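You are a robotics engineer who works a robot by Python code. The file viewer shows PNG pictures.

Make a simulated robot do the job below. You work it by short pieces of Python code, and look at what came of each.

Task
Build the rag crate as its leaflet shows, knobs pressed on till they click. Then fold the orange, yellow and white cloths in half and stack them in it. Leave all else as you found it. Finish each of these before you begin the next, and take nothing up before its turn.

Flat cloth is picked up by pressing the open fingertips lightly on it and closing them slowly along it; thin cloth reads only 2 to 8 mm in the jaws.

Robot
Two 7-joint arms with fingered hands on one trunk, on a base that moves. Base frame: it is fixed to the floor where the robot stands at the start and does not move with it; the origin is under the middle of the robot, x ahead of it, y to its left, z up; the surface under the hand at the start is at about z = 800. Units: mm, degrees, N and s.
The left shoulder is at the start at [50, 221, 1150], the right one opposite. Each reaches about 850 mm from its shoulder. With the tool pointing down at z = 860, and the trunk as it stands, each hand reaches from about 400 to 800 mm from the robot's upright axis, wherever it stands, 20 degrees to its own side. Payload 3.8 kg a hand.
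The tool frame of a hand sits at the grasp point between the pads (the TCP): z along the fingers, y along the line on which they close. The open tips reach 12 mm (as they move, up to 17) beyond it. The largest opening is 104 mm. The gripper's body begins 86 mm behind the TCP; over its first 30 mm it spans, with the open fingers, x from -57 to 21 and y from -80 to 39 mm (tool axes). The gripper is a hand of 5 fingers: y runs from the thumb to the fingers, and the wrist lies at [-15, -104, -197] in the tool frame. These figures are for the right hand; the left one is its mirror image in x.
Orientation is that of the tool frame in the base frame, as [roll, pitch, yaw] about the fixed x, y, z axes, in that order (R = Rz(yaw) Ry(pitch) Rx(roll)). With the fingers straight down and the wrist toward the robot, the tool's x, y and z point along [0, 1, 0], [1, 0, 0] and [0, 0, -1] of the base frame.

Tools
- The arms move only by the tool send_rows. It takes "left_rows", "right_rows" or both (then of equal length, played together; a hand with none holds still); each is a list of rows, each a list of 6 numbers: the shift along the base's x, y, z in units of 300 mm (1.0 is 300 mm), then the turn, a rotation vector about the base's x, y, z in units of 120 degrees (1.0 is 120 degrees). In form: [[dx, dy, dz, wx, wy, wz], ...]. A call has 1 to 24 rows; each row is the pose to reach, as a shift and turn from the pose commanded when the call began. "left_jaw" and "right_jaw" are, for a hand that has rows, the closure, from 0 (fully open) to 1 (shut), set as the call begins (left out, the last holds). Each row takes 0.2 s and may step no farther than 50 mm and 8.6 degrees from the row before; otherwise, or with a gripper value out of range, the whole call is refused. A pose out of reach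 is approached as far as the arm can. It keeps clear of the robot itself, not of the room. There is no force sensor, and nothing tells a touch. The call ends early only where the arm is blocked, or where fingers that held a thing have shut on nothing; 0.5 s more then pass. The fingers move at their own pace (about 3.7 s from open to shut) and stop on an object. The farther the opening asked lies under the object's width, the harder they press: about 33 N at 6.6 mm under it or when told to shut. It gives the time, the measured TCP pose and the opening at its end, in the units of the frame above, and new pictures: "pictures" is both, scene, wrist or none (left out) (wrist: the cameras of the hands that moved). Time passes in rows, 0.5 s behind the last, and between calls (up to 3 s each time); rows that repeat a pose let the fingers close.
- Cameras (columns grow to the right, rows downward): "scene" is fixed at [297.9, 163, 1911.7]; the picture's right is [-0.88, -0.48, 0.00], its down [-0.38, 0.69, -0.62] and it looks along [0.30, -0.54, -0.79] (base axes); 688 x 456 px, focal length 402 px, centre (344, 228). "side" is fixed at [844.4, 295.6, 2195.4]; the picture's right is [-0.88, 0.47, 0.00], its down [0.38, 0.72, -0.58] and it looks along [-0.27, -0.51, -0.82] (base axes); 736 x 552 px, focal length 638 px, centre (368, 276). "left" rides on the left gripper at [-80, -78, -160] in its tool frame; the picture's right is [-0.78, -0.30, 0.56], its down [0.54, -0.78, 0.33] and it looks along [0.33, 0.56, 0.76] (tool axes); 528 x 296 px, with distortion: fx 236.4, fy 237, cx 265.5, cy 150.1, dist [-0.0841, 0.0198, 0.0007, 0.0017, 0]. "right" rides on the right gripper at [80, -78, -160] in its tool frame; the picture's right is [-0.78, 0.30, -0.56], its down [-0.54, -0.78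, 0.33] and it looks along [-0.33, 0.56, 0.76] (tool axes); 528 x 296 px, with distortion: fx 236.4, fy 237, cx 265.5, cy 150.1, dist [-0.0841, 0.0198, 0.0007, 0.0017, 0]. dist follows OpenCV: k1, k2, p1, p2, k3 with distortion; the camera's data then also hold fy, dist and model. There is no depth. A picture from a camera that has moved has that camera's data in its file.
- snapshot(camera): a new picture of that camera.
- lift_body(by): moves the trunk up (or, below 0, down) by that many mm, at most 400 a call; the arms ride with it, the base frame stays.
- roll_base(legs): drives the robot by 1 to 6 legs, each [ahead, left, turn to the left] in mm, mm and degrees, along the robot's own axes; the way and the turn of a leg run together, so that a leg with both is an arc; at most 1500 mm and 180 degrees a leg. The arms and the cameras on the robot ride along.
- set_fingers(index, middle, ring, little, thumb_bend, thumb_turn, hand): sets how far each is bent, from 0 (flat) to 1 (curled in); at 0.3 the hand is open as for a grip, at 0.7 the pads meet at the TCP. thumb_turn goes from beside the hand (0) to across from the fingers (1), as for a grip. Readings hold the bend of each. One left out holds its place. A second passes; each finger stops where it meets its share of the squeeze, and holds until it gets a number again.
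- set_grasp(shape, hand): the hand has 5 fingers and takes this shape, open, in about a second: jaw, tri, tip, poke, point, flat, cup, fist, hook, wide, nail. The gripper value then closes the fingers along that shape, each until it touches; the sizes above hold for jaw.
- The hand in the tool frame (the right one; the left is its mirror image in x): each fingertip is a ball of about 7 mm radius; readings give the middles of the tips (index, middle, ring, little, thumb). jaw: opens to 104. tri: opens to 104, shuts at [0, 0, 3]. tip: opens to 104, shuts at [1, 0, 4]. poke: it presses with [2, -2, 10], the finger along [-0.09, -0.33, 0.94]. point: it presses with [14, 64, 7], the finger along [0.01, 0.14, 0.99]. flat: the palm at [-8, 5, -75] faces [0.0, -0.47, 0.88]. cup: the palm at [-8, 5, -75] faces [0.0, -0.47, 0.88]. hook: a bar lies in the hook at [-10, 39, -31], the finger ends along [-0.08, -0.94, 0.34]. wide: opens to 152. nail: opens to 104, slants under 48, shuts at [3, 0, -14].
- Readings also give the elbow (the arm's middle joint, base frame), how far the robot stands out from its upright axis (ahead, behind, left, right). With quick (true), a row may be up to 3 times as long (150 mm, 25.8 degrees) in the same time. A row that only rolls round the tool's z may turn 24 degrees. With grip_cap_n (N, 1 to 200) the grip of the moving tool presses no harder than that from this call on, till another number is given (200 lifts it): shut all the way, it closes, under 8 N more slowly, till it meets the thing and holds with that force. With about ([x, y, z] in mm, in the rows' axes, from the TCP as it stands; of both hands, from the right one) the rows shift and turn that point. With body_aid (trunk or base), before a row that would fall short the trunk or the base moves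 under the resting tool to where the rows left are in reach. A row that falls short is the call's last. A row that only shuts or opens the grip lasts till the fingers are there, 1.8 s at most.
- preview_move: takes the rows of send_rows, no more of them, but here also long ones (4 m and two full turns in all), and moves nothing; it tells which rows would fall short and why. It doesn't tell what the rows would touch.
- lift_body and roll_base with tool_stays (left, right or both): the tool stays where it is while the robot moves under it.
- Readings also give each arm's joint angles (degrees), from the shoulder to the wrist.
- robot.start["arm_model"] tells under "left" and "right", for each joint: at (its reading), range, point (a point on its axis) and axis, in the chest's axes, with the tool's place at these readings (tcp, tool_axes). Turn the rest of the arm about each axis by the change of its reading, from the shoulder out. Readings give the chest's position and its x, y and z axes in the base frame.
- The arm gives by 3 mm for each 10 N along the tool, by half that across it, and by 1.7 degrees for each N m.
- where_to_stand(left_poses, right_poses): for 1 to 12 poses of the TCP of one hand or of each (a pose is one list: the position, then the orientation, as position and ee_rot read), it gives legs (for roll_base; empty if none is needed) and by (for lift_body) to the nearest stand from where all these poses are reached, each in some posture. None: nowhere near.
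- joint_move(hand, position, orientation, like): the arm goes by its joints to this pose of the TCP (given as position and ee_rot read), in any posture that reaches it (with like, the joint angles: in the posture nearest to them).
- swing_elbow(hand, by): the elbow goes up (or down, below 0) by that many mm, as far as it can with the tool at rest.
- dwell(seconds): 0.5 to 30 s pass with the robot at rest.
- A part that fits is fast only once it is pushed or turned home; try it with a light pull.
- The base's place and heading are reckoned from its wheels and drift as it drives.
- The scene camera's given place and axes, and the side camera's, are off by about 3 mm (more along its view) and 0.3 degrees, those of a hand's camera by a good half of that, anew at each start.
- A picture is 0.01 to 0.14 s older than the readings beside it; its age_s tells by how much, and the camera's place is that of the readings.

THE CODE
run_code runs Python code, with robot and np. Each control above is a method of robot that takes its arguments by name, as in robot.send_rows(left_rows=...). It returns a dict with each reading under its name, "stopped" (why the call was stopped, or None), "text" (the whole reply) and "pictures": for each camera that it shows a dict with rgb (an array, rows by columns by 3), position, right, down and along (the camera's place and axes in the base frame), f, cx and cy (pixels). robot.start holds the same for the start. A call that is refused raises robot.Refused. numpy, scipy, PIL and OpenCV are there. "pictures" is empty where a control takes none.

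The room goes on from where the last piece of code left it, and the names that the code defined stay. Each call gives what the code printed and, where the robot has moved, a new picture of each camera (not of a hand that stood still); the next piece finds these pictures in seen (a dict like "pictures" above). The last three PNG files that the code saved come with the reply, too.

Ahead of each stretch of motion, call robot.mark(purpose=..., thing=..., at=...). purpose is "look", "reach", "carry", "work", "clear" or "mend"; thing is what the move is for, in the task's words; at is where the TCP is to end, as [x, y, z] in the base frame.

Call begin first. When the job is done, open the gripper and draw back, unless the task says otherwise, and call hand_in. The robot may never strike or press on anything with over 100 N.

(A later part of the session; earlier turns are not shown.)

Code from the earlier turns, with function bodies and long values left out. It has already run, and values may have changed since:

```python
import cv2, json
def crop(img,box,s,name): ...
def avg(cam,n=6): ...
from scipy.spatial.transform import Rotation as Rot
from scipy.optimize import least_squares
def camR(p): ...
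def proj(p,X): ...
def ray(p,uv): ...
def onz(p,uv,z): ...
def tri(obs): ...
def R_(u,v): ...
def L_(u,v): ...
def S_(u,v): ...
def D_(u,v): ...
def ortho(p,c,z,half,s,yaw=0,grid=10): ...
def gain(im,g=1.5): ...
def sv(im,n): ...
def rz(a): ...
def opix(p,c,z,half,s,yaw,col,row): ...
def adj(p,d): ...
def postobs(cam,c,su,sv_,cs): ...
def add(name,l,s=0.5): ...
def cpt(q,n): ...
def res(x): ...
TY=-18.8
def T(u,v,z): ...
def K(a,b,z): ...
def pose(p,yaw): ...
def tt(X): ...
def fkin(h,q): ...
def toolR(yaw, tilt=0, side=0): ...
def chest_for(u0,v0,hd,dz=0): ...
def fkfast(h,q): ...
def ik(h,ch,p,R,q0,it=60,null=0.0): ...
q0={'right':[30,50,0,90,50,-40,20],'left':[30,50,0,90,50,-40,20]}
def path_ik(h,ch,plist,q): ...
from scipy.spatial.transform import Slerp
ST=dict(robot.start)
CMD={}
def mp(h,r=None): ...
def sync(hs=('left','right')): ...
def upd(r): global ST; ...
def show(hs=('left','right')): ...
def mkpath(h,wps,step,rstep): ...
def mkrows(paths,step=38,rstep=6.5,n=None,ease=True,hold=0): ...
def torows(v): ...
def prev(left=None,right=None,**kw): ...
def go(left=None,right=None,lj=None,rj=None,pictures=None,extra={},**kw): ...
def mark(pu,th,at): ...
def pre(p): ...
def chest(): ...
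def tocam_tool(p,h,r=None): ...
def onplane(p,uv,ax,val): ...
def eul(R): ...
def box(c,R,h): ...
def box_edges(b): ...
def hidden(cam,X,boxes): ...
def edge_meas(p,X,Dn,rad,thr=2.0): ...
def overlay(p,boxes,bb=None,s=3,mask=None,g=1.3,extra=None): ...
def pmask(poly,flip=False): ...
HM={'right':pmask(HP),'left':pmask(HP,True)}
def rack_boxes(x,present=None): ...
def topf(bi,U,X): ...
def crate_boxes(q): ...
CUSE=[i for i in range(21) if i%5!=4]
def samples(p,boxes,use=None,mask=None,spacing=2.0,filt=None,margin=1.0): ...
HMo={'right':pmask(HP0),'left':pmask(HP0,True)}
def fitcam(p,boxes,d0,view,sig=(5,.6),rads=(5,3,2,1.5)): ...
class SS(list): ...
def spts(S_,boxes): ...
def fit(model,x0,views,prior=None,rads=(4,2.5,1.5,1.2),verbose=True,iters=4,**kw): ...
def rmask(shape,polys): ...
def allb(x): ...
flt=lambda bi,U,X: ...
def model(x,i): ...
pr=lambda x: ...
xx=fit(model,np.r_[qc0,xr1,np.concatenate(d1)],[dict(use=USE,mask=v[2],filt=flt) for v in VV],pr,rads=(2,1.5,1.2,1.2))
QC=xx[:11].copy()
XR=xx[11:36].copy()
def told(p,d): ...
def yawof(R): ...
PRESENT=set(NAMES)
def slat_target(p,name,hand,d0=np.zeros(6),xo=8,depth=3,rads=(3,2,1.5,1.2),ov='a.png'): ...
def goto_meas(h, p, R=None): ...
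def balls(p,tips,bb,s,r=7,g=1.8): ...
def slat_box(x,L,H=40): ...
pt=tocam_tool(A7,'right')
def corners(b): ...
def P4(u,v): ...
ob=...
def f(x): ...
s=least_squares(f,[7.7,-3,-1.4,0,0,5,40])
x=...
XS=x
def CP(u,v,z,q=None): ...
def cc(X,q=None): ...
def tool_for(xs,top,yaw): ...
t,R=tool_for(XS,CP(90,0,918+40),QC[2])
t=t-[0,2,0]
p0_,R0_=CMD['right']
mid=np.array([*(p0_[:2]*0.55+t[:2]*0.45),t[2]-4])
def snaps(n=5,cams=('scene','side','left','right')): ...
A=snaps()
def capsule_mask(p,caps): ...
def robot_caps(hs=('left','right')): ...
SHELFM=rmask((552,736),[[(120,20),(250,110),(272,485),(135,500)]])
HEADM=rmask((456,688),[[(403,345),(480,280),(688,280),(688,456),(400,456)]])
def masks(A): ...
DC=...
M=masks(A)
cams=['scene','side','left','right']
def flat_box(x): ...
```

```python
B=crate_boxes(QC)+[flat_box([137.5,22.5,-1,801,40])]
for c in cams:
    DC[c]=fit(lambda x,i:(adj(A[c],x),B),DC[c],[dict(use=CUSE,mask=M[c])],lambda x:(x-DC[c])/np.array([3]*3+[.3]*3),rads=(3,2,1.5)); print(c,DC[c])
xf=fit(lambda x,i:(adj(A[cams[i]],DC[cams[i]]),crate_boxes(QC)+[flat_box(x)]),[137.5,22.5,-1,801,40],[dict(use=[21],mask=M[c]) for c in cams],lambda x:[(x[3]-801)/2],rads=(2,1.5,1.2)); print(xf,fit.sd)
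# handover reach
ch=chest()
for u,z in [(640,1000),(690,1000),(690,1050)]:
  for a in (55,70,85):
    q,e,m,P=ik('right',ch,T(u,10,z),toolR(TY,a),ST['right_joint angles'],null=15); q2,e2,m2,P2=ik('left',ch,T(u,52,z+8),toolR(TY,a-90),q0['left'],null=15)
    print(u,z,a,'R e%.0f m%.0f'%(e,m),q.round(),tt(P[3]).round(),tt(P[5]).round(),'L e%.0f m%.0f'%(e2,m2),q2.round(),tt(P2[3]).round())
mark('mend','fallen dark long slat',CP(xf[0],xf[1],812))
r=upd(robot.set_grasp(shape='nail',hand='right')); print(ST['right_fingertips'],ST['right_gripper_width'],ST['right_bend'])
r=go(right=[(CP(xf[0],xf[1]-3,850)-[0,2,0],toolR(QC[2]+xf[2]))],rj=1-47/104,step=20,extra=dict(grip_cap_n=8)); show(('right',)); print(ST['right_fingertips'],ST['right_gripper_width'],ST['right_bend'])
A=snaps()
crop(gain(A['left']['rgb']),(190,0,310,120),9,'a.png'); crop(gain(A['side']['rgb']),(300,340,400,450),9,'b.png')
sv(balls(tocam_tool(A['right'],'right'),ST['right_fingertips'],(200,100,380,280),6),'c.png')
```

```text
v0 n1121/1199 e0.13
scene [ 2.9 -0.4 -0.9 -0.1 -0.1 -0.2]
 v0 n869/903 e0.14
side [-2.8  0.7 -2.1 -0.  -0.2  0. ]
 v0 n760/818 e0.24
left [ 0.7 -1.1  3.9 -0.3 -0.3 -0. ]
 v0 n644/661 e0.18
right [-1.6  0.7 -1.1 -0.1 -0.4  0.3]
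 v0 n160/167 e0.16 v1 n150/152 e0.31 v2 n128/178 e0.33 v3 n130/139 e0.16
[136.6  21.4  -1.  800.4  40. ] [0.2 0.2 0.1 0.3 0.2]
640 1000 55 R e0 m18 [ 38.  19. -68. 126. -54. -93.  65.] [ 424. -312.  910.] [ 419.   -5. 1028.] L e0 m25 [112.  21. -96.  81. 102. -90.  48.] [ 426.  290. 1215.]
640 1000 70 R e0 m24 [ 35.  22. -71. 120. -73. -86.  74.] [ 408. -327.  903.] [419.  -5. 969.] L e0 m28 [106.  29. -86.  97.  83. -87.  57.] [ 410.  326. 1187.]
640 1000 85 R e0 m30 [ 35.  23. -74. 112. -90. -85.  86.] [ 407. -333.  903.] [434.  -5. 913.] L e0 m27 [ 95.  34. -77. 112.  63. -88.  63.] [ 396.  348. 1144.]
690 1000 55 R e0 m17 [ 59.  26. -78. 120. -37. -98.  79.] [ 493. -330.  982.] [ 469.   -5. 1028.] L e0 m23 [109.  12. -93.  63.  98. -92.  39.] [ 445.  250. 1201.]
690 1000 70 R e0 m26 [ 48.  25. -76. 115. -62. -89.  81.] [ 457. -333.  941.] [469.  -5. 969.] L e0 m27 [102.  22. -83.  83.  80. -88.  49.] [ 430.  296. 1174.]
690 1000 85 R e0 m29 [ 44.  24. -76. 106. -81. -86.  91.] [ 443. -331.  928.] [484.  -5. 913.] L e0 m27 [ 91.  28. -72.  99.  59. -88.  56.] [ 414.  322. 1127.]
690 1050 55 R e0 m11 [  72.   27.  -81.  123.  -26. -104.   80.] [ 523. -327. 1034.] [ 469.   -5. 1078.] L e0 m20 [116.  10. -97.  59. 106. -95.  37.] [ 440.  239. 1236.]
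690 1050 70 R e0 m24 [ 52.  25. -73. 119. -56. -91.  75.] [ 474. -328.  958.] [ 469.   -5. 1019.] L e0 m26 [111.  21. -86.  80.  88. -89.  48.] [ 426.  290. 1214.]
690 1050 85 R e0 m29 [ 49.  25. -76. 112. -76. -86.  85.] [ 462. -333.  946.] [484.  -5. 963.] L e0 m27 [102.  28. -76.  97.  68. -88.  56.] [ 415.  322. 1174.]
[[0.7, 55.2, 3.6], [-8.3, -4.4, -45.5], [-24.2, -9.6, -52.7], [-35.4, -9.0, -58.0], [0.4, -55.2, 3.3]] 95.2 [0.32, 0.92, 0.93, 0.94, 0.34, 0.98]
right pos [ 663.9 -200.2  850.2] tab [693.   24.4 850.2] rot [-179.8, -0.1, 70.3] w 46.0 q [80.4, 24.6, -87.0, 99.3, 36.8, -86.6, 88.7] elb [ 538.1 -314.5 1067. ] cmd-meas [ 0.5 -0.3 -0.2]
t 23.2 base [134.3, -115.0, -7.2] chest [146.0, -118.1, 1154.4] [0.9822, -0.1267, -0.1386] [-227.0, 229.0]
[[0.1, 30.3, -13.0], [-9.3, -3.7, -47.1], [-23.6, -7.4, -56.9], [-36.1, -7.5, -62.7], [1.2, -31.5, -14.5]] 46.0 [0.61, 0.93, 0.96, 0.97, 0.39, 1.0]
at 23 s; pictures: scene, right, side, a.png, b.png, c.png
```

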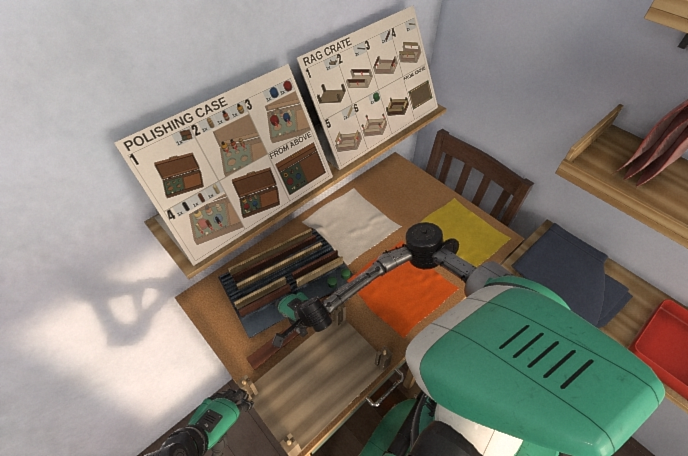

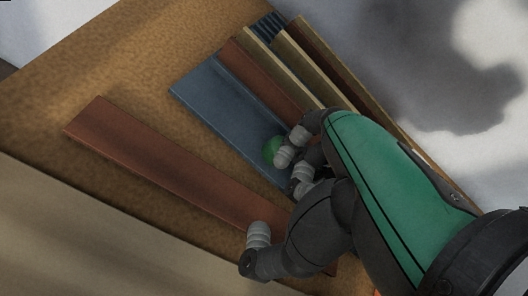

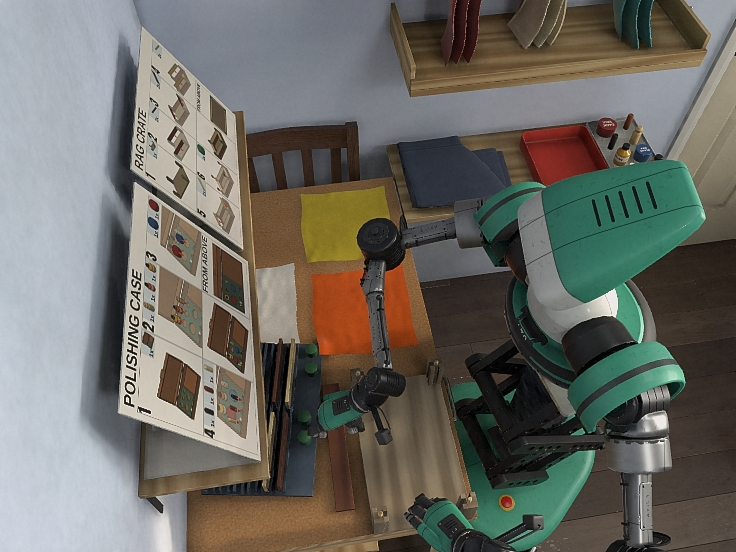

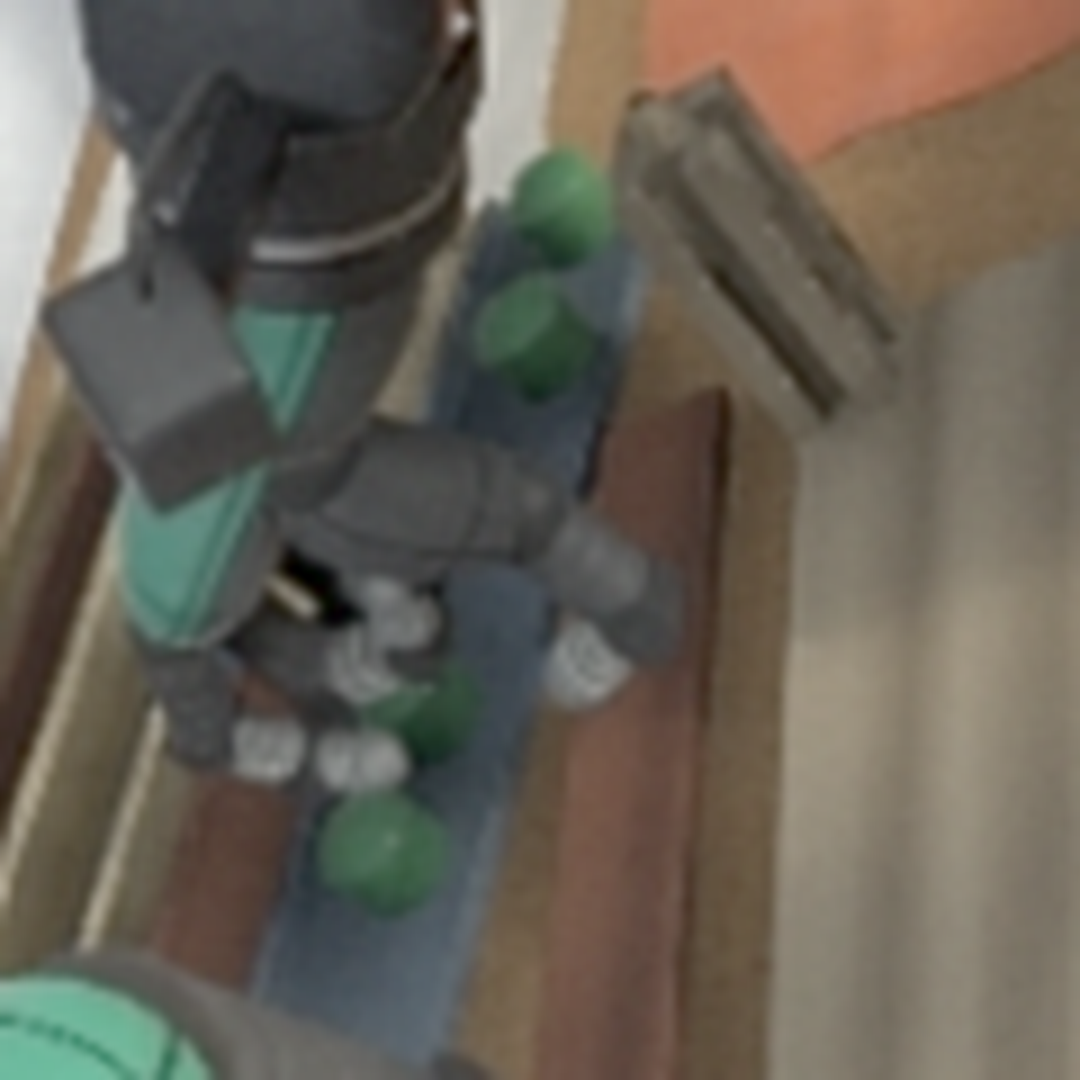

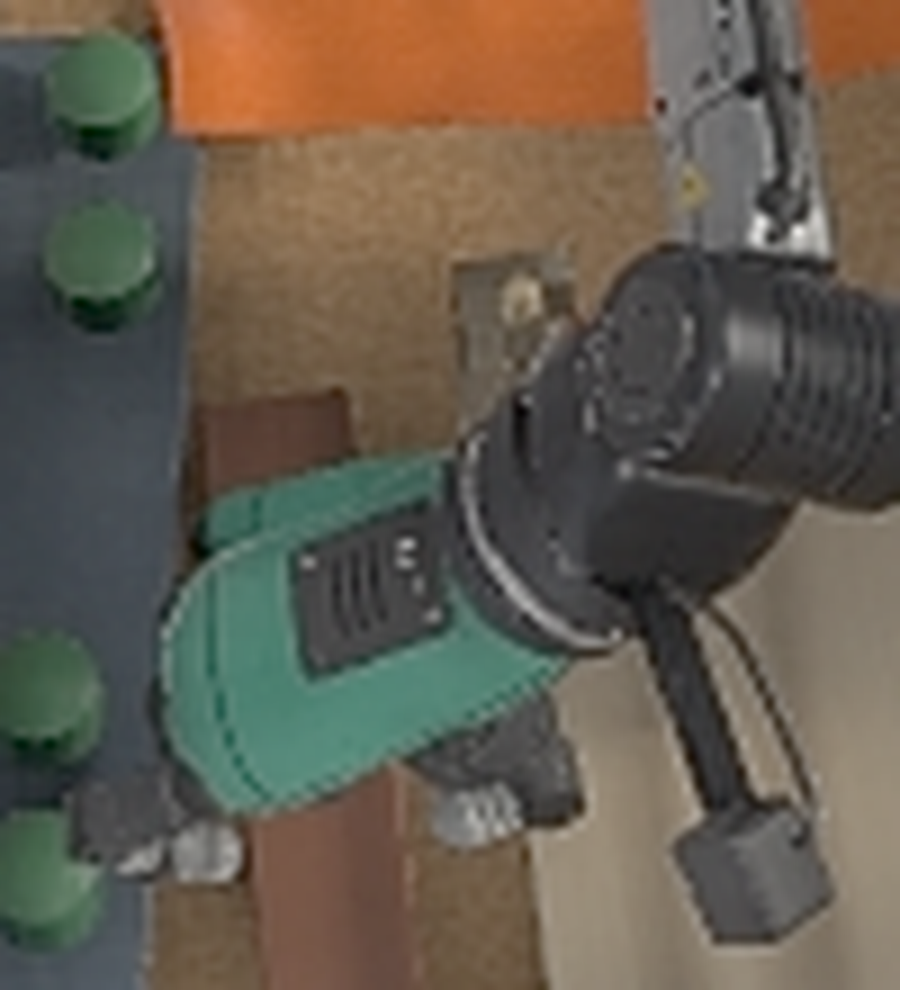

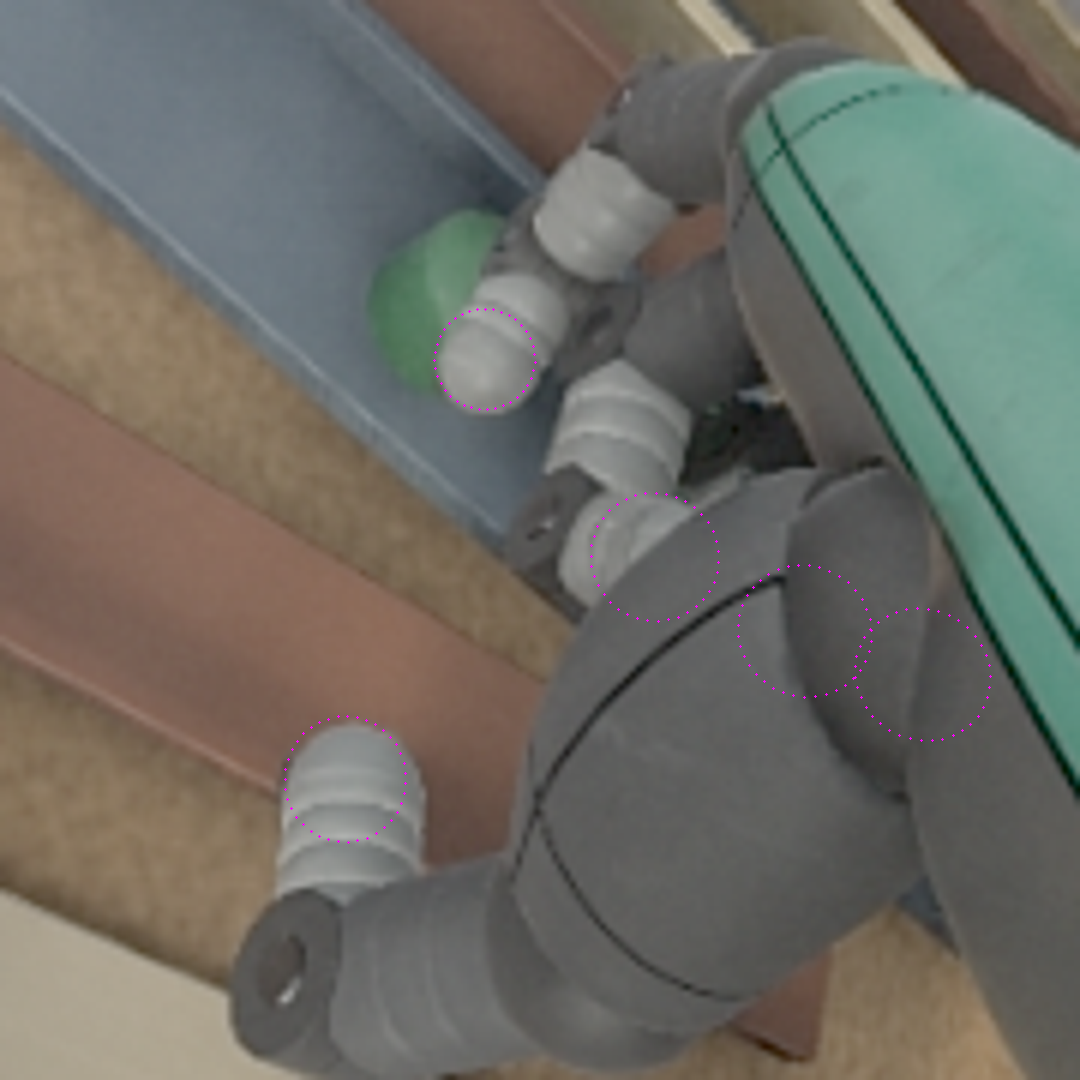

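```python
M=masks(A); Sx=adj(A['scene'],DC['scene']); Dx=adj(A['side'],DC['side'])
a=ortho(Dx,CP(0,20,0),812,(230,260),2.2,QC[2],20); b=ortho(Sx,CP(0,20,0),812,(230,260),2.2,QC[2],20)
sv(gain(a),'a.png'); sv(gain(b),'b.png')
print(r['text'])
```

```text
time: 23.2
left_position: [590.8, 111.3, 990.2]
left_ee_rot: [-179.9, -0.1, 5.7]
left_gripper_width: 103.6
left_shape: jaw
left_bend: [0.3, 0.3, 0.3, 0.3, 0.3, 0.97]
left_fingertips: [[-5.9, 58.3, 2.7], [11.7, 59.0, 4.2], [27.9, 60.2, -0.3], [43.2, 57.3, -19.3], [0.1, -59.3, 2.3]]
left_joint angles: [32.3, 56.5, -0.4, 110.7, 97.1, -99.5, -44.2]
left_elbow: [337.0, 325.0, 1014.1]
right_position: [663.9, -200.2, 850.2]
right_ee_rot: [-179.8, -0.1, 70.3]
right_gripper_width: 46.0
right_shape: nail
right_bend: [0.61, 0.93, 0.96, 0.97, 0.39, 1.0]
right_fingertips: [[0.1, 30.3, -13.0], [-9.3, -3.7, -47.1], [-23.6, -7.4, -56.9], [-36.1, -7.5, -62.7], [1.2, -31.5, -14.5]]
right_joint angles: [80.4, 24.6, -87.0, 99.3, 36.8, -86.6, 88.7]
right_elbow: [408.0, -471.1, 1067.0]
right joints allow a turn about the tool's z of: [110.0, -170.0]
trunk travel left (down, up): [-227.0, 229.0]
robot x, y, heading: [134.3, -115.0, -7.2]
stands out: [600.0, 370.0, 540.0, 370.0]
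chest position: [146.0, -118.1, 1154.4]
chest axes: [[0.9822, -0.1267, -0.1386], [0.128, 0.9918, 0.0], [0.1375, -0.0177, 0.9904]]
at 23 s; pictures: a.png, b.png
```

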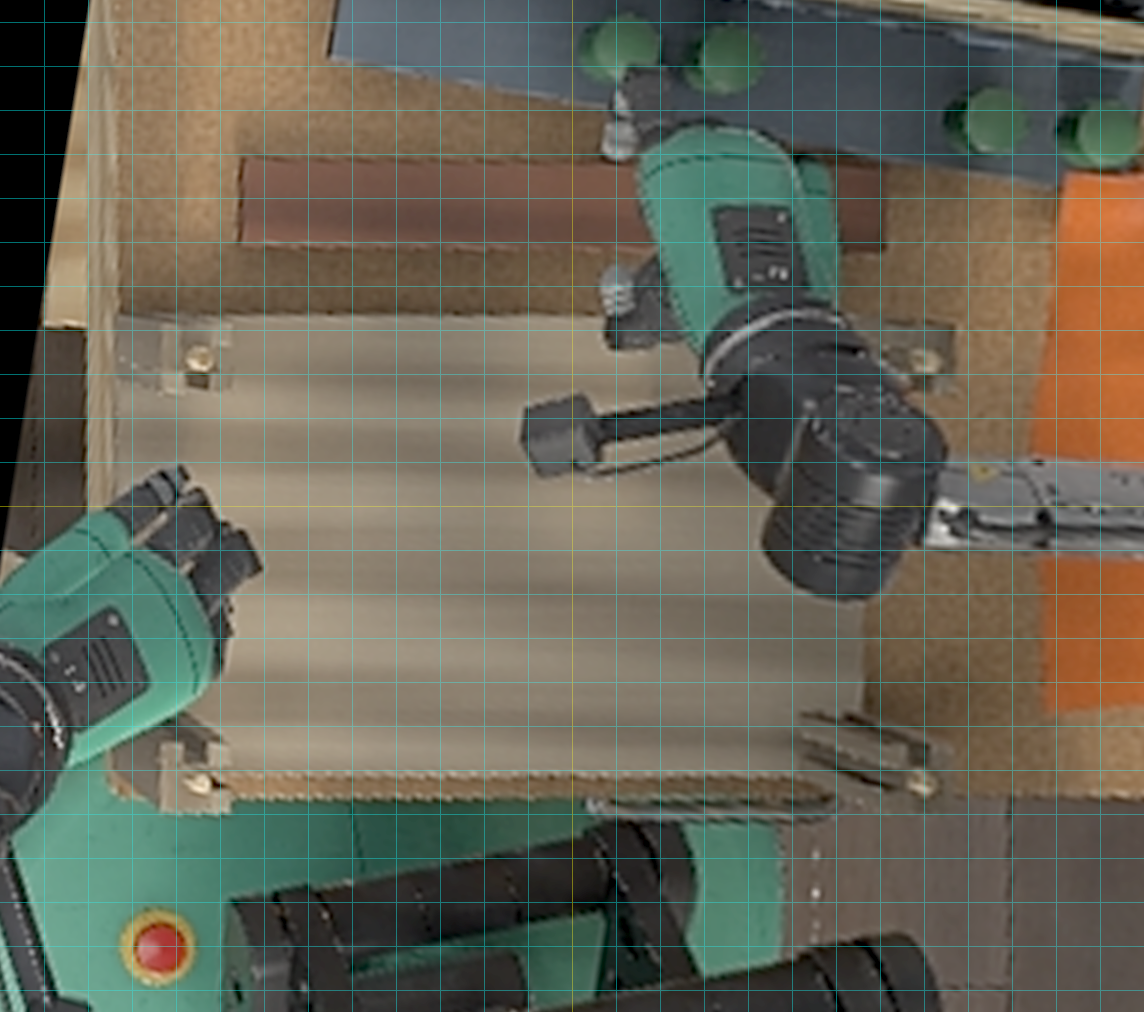

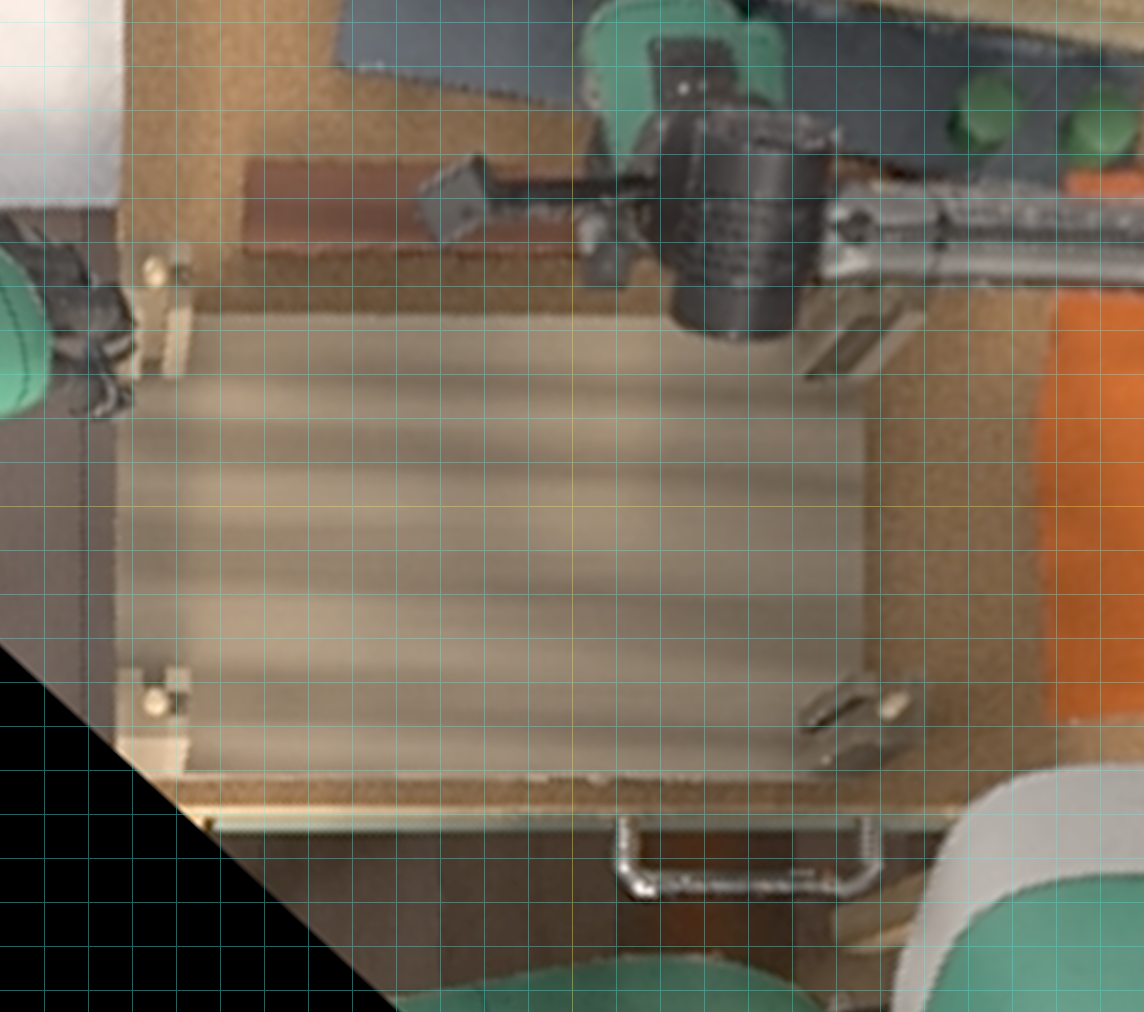

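```python
QC0=QC.copy(); FB=flat_box(xf); FC=FB[0].copy(); FY=QC0[2]+xf[2]
def refit_crate(A,M,q0_,cs=('scene','side','left'),rads=(4,2.5,1.5,1.2),extra=lambda q:[],use=None):
    def md(x,i):
        q=QC.copy(); q[:3]=x; return adj(A[cs[i]],DC[cs[i]]),crate_boxes(q)+extra(q)
    return fit(md,q0_,[dict(use=use or CUSE,mask=M[c]) for c in cs],None,rads=rads)
q=refit_crate(A,M,np.r_[CP(-18,57,0)[:2],QC[2]]); print(q,fit.sd,cc(np.r_[q[:2],0])); QC[:3]=q
PRESENT.discard('dL1')
HN=pmask([(232,285),(240,215),(262,215),(262,135),(290,125),(328,102),(360,108),(430,150),(490,205),(528,200),(528,296),(372,296),(350,250),(300,285)])
B=crate_boxes(QC)+rack_boxes(XR,PRESENT)+[FB]
d=fit(lambda x,i:(adj(A['right'],x),B),DC['right'],[dict(use=CUSE+[21,23,27,28,29],mask=HN,filt=lambda bi,U,X:bi<21 or U[2]>0.2)],lambda x:(x-DC['right'])/np.array([3]*3+[.3]*3),rads=(3,2,1.5)); print(d,fit.sd)
sv(overlay(adj(A['right'],d),B,None,3,HN),'a.png')
f,Rd=told(A['right'],d); t,R=mp('right'); print('slat in tool',R.T@(f(FC)-t),yawof(Rd@FB[1]))
```

```text
v0 n853/971 e0.17 v1 n788/833 e0.18 v2 n982/1117 e0.20
[ 530.4 -111.8  -19.1] [0.  0.1 0. ] [-18.3  57.    0. ]
 v0 n485/543 e0.12
[-0.2  1.6 -0.3 -0.1 -0.3  0.3] [0.3 0.4 0.3 0.1 0.1 0.1]
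slat in tool [ 2.7 -0.8 45.9] -20.157417768825894
at 23 s; pictures: a.png
```

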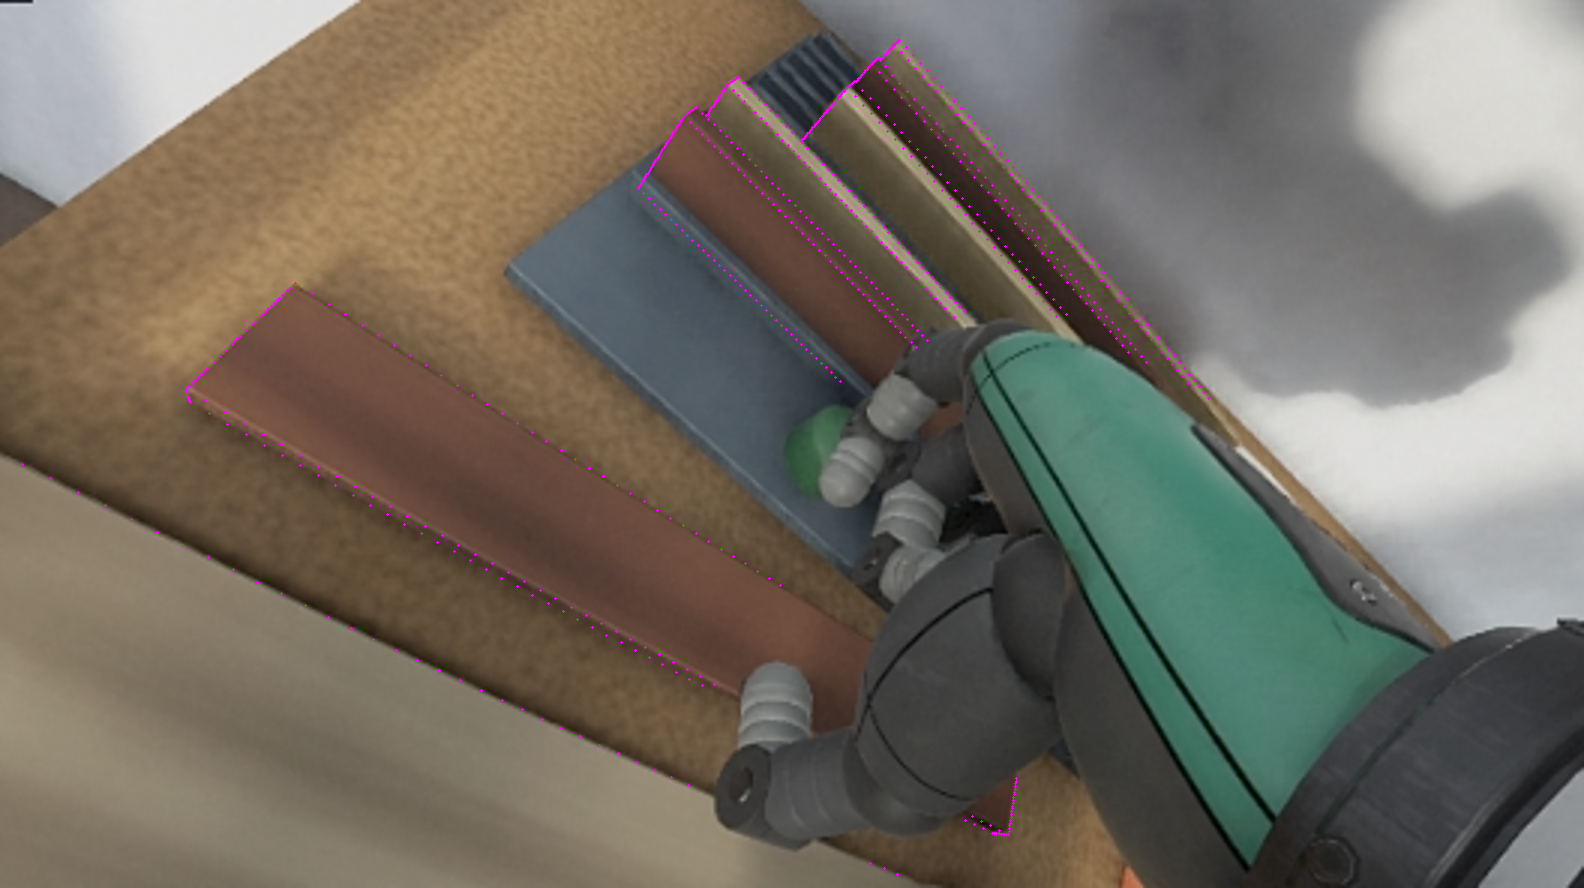

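```python
t,R=mp('right'); g=t+R@np.array([1.5,0.8,0]); g[2]=793.0
Rg=toolR(-20.1); gc=g+(CMD['right'][0]-t)*[1,1,0]
r=go(right=[(gc+[0,0,18],Rg),(gc,Rg)],step=9); show(('right',)); print(ST['right_fingertips'])
A=snaps(3,('left','right'))
sv(np.hstack([balls(tocam_tool(A['right'],'right'),ST['right_fingertips'],(200,110,360,290),5),overlay(A['left'],[],(190,20,310,155),20/3,g=1.7)]),'a.png')
```

```text
right pos [ 666.  -198.7  796.9] tab [694.5  26.5 796.9] rot [-179.6, -0.2, 69.9] w 46.4 q [76.5, 22.8, -90.6, 94.3, 32.6, -81.5, 90.9] elb [ 531.9 -305.9 1046.2] cmd-meas [-0.3 -0.6 -3.9]
t 25.2 base [134.3, -115.0, -7.2] chest [144.9, -118.2, 1154.0] [0.9823, -0.1268, -0.138] [-227.0, 229.0]
[[0.1, 30.3, -13.0], [-9.3, -3.7, -47.1], [-23.9, -7.6, -54.8], [-36.6, -7.3, -61.7], [-0.7, -31.2, -14.1]]
at 25 s; pictures: scene, right, side, a.png
```

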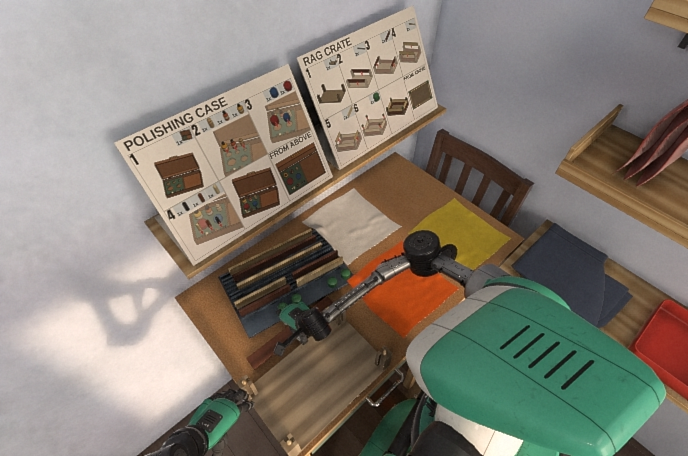

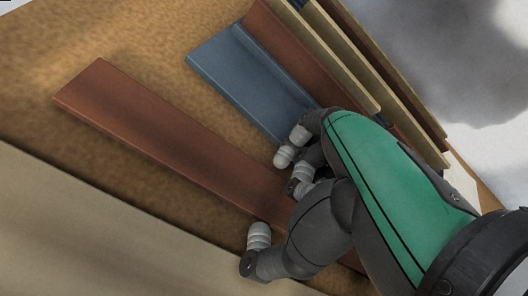

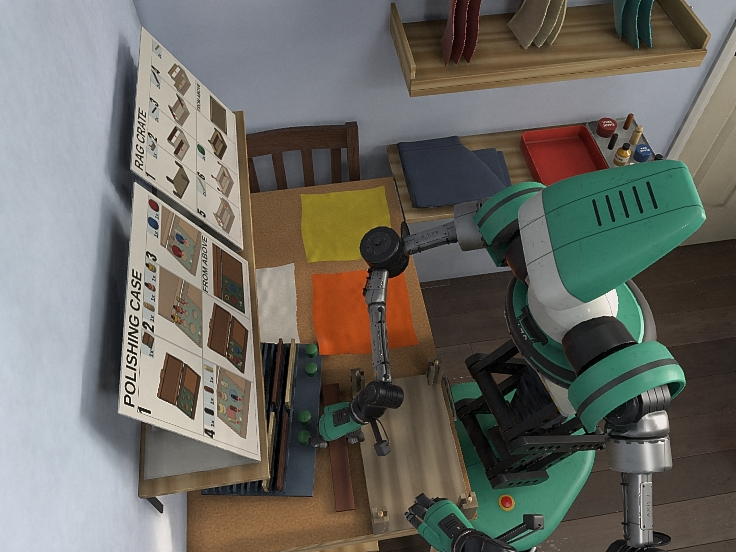

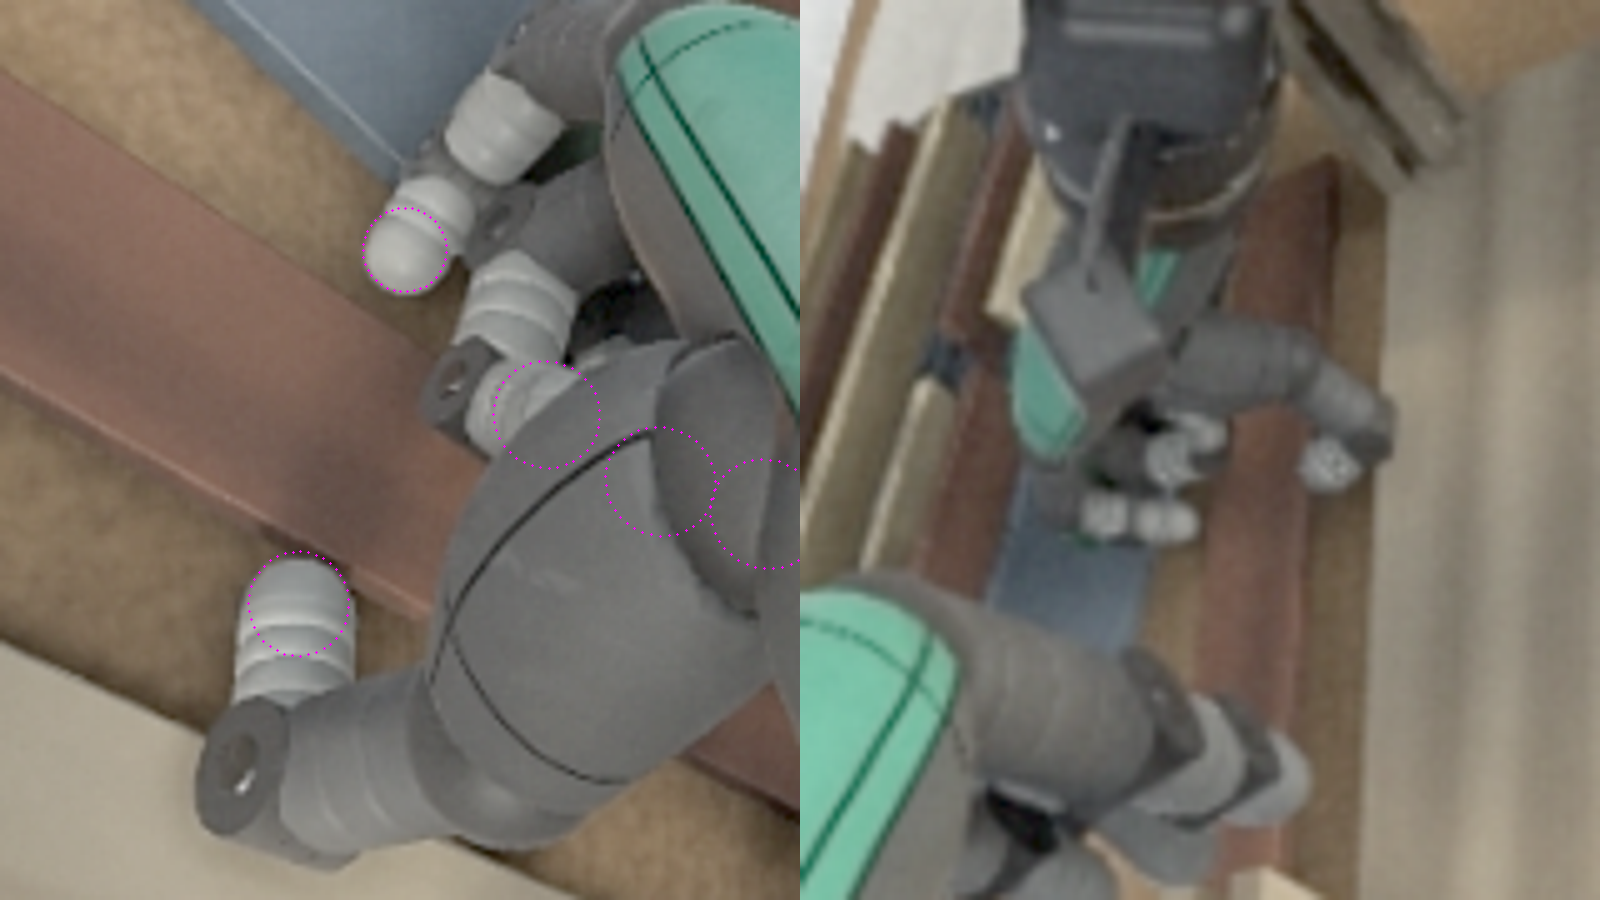

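```python
p,R=CMD['right']
r=go(right=[(p+[0,0,1.5],R)],rj=1.0,n=1,hold=3,extra=dict(grip_cap_n=8)); show(('right',)); print(ST['right_fingertips'])
A1_=snaps(2,('right',))
if ST['right_gripper_width']>25:
    p,R=CMD['right']
    r=go(right=[(p+[0,0,32],R)],step=8,ease=False); show(('right',)); print(ST['right_fingertips'])
A=snaps(4)
sv(np.hstack([balls(tocam_tool(A1_['right'],'right'),[],(200,110,360,290),5),overlay(A['right'],[],(200,110,360,290),5,g=1.7)]),'a.png')
sv(overlay(A['left'],[],(170,0,330,180),6,g=1.7),'b.png')
```

```text
right pos [ 667.2 -199.   797.4] tab [695.7  26.6 797.4] rot [180.0, -0.2, 69.8] w 32.4 q [76.6, 22.9, -90.6, 94.5, 32.2, -81.6, 91.2] elb [ 532.2 -306.7 1046. ] cmd-meas [-1.5 -0.3 -2.9]
t 26.4 base [134.3, -115.0, -7.2] chest [146.2, -118.3, 1154.1] [0.9822, -0.1268, -0.139] [-227.0, 229.0]
[[2.4, 18.6, -13.2], [-9.3, -3.7, -47.1], [-23.9, -7.6, -54.8], [-36.6, -7.3, -61.7], [1.2, -29.4, -15.0]]
right pos [ 665.5 -199.3  826.6] tab [694.2  25.8 826.6] rot [-179.8, -0.1, 69.8] w 6.0 q [78.3, 23.7, -88.2, 97.2, 34.5, -84.9, 89.6] elb [ 534.7 -310.2 1056. ] cmd-meas [ 0.2 -0.  -0.1]
t 27.9 base [134.3, -115.0, -7.2] chest [146.2, -118.2, 1154.1] [0.9821, -0.1267, -0.1391] [-227.0, 229.0]
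[[4.0, 4.3, -14.0], [-9.3, -3.7, -47.1], [-23.9, -7.6, -54.8], [-36.0, -9.0, -62.1], [3.1, -15.6, -14.9]]
at 28 s; pictures: scene, right, side, a.png, b.png
```

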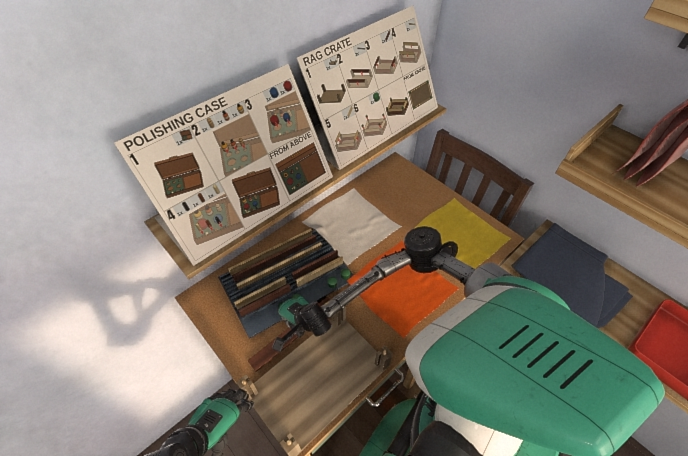

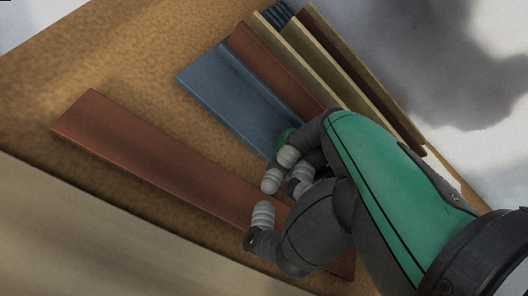

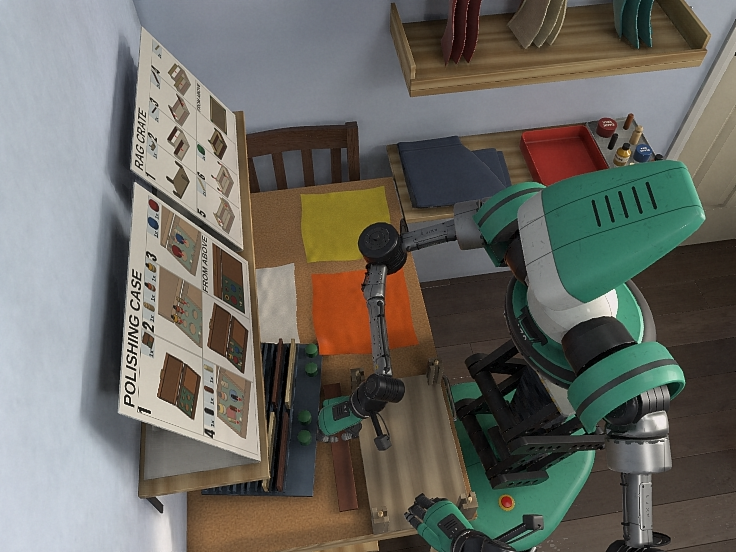

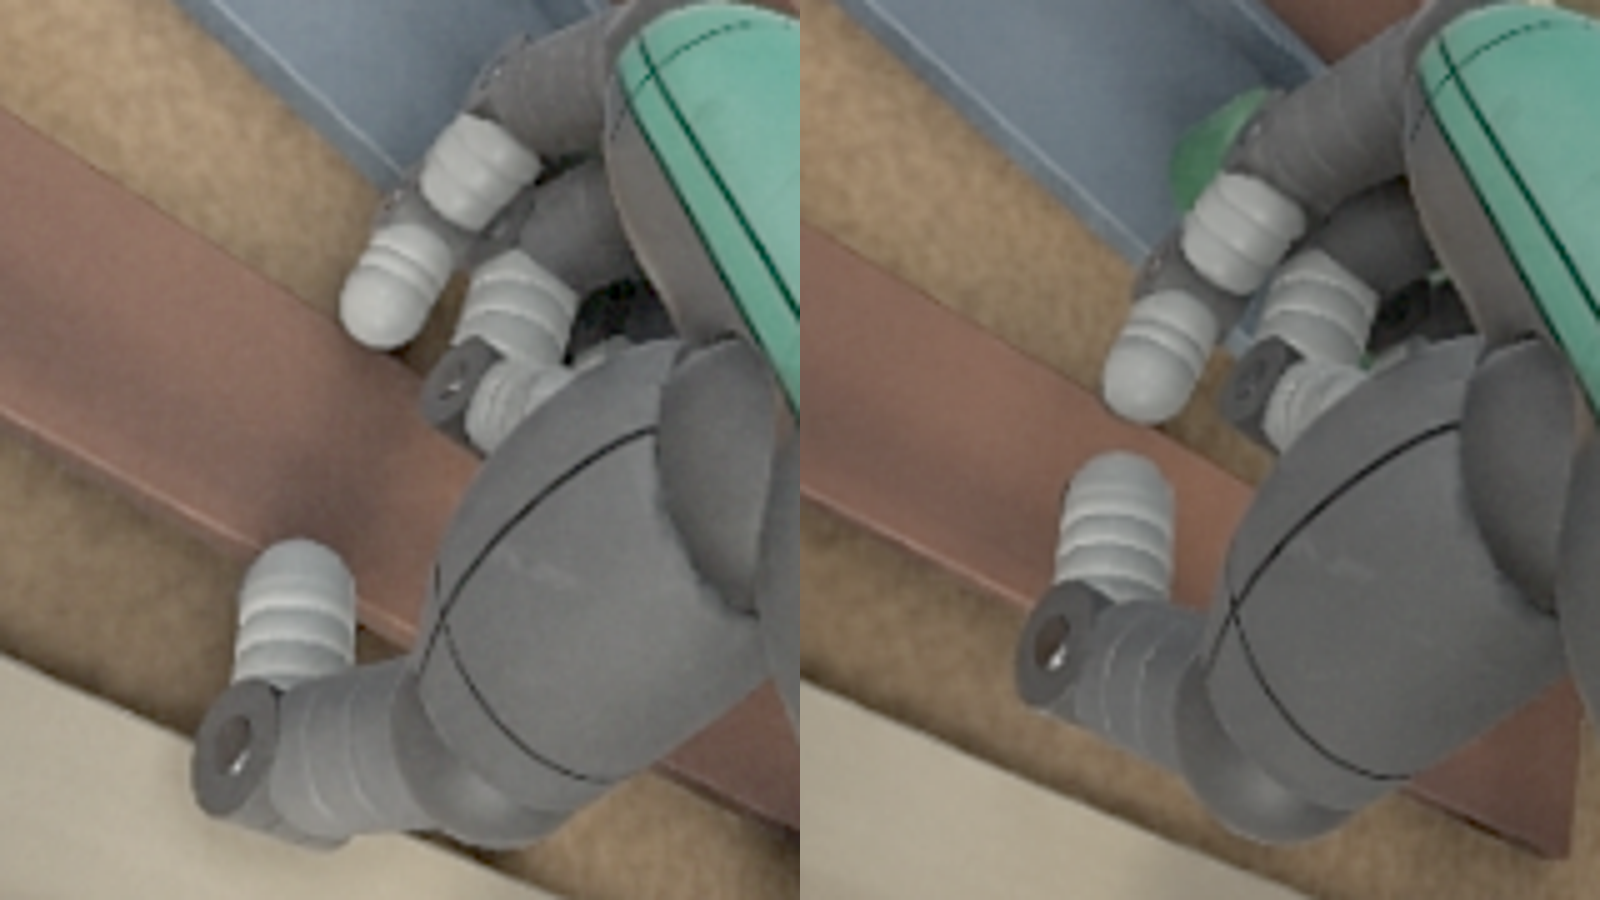

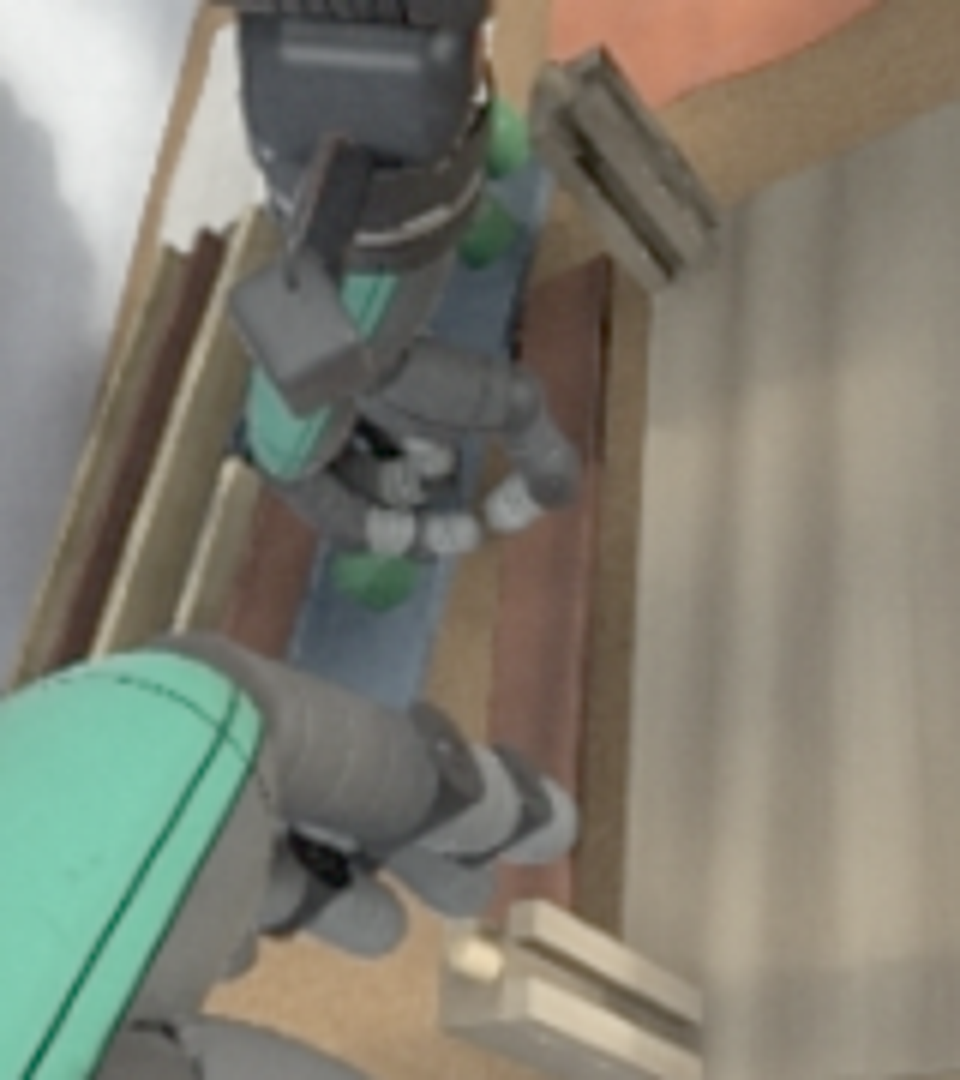

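```python
pt=tocam_tool(A['right'],'right')
for xx_ in (8,10,12): print('thumb IP pin at contact',onplane(pt,(248.4,266.4),0,xx_))
t,R=mp('right'); M=masks(A); M['right']=HN
B=crate_boxes(QC)+rack_boxes(XR,PRESENT)
flt=lambda bi,U,X:bi<21 or U[2]>0.2
for c in cams:
    DC[c]=fit(lambda x,i:(adj(A[c],x),B),DC[c],[dict(use=CUSE+[21,22,23,24,27,28],mask=M[c],filt=flt)],lambda x:(x-DC[c])/np.array([3]*3+[.3]*3),rads=(3,2,1.5)); print(c,DC[c])
def flat_box(x): return box([x[0],x[1],x[3]+4],rz(x[2]),[20,147.5,4])
xf=fit(lambda x,i:(adj(A[cams[i]],DC[cams[i]]),crate_boxes(QC)+[flat_box(x)]),[FC[0]-4,FC[1]+1.5,FY,800.4],[dict(use=[21],mask=M[c]) for c in cams],lambda x:[(x[3]-800.4)/2],rads=(4,2,1.5,1.2)); print(xf,cc(np.r_[xf[:2],0]))
def true_tool(h,p,d):
    Rd=Rot.from_rotvec(np.radians(d[3:6])).as_matrix(); t,R=mp(h)
    return p['position']+d[:3]+Rd@(t-p['position']),Rd@R
tt_,RR=true_tool('right',A['right'],DC['right']); print(tt_-t,cc(tt_))
tips=[tt_+RR@np.array(f_) for f_ in ST['right_fingertips']]
a=balls(adj(A['left'],DC['left']),tips,(215,50,280,105),14); b=balls(adj(A['side'],DC['side']),tips,(310,410,365,465),14)
sv(np.hstack([a,b]),'a.png')
```

```text
thumb IP pin at contact [  8.  -58.  -30.5]
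thumb IP pin at contact [ 10.  -58.5 -34. ]
thumb IP pin at contact [ 12.  -59.1 -37.6]
 v0 n1716/1837 e0.17
scene [ 3.   1.7 -1.3 -0.2 -0.1 -0.2]
 v0 n1315/1388 e0.15
side [-2.5  2.5 -0.2 -0.1 -0.3 -0. ]
 v0 n1179/1311 e0.15
left [-0.7 -0.4  3.3 -0.4 -0.5  0. ]
 v0 n426/485 e0.12
right [-0.3  1.3 -0.6 -0.  -0.4  0.3]
 v0 n100/102 e0.17 v1 n161/170 e0.29 v2 n116/142 e0.17 v3 n119/149 e0.16
[ 661.1 -194.   -18.8  799.8] [150.4 -34.8   0. ]
[ 1.3  1.4 -0.2] [157.1 -36.6 826.4]
at 28 s; pictures: a.png
```

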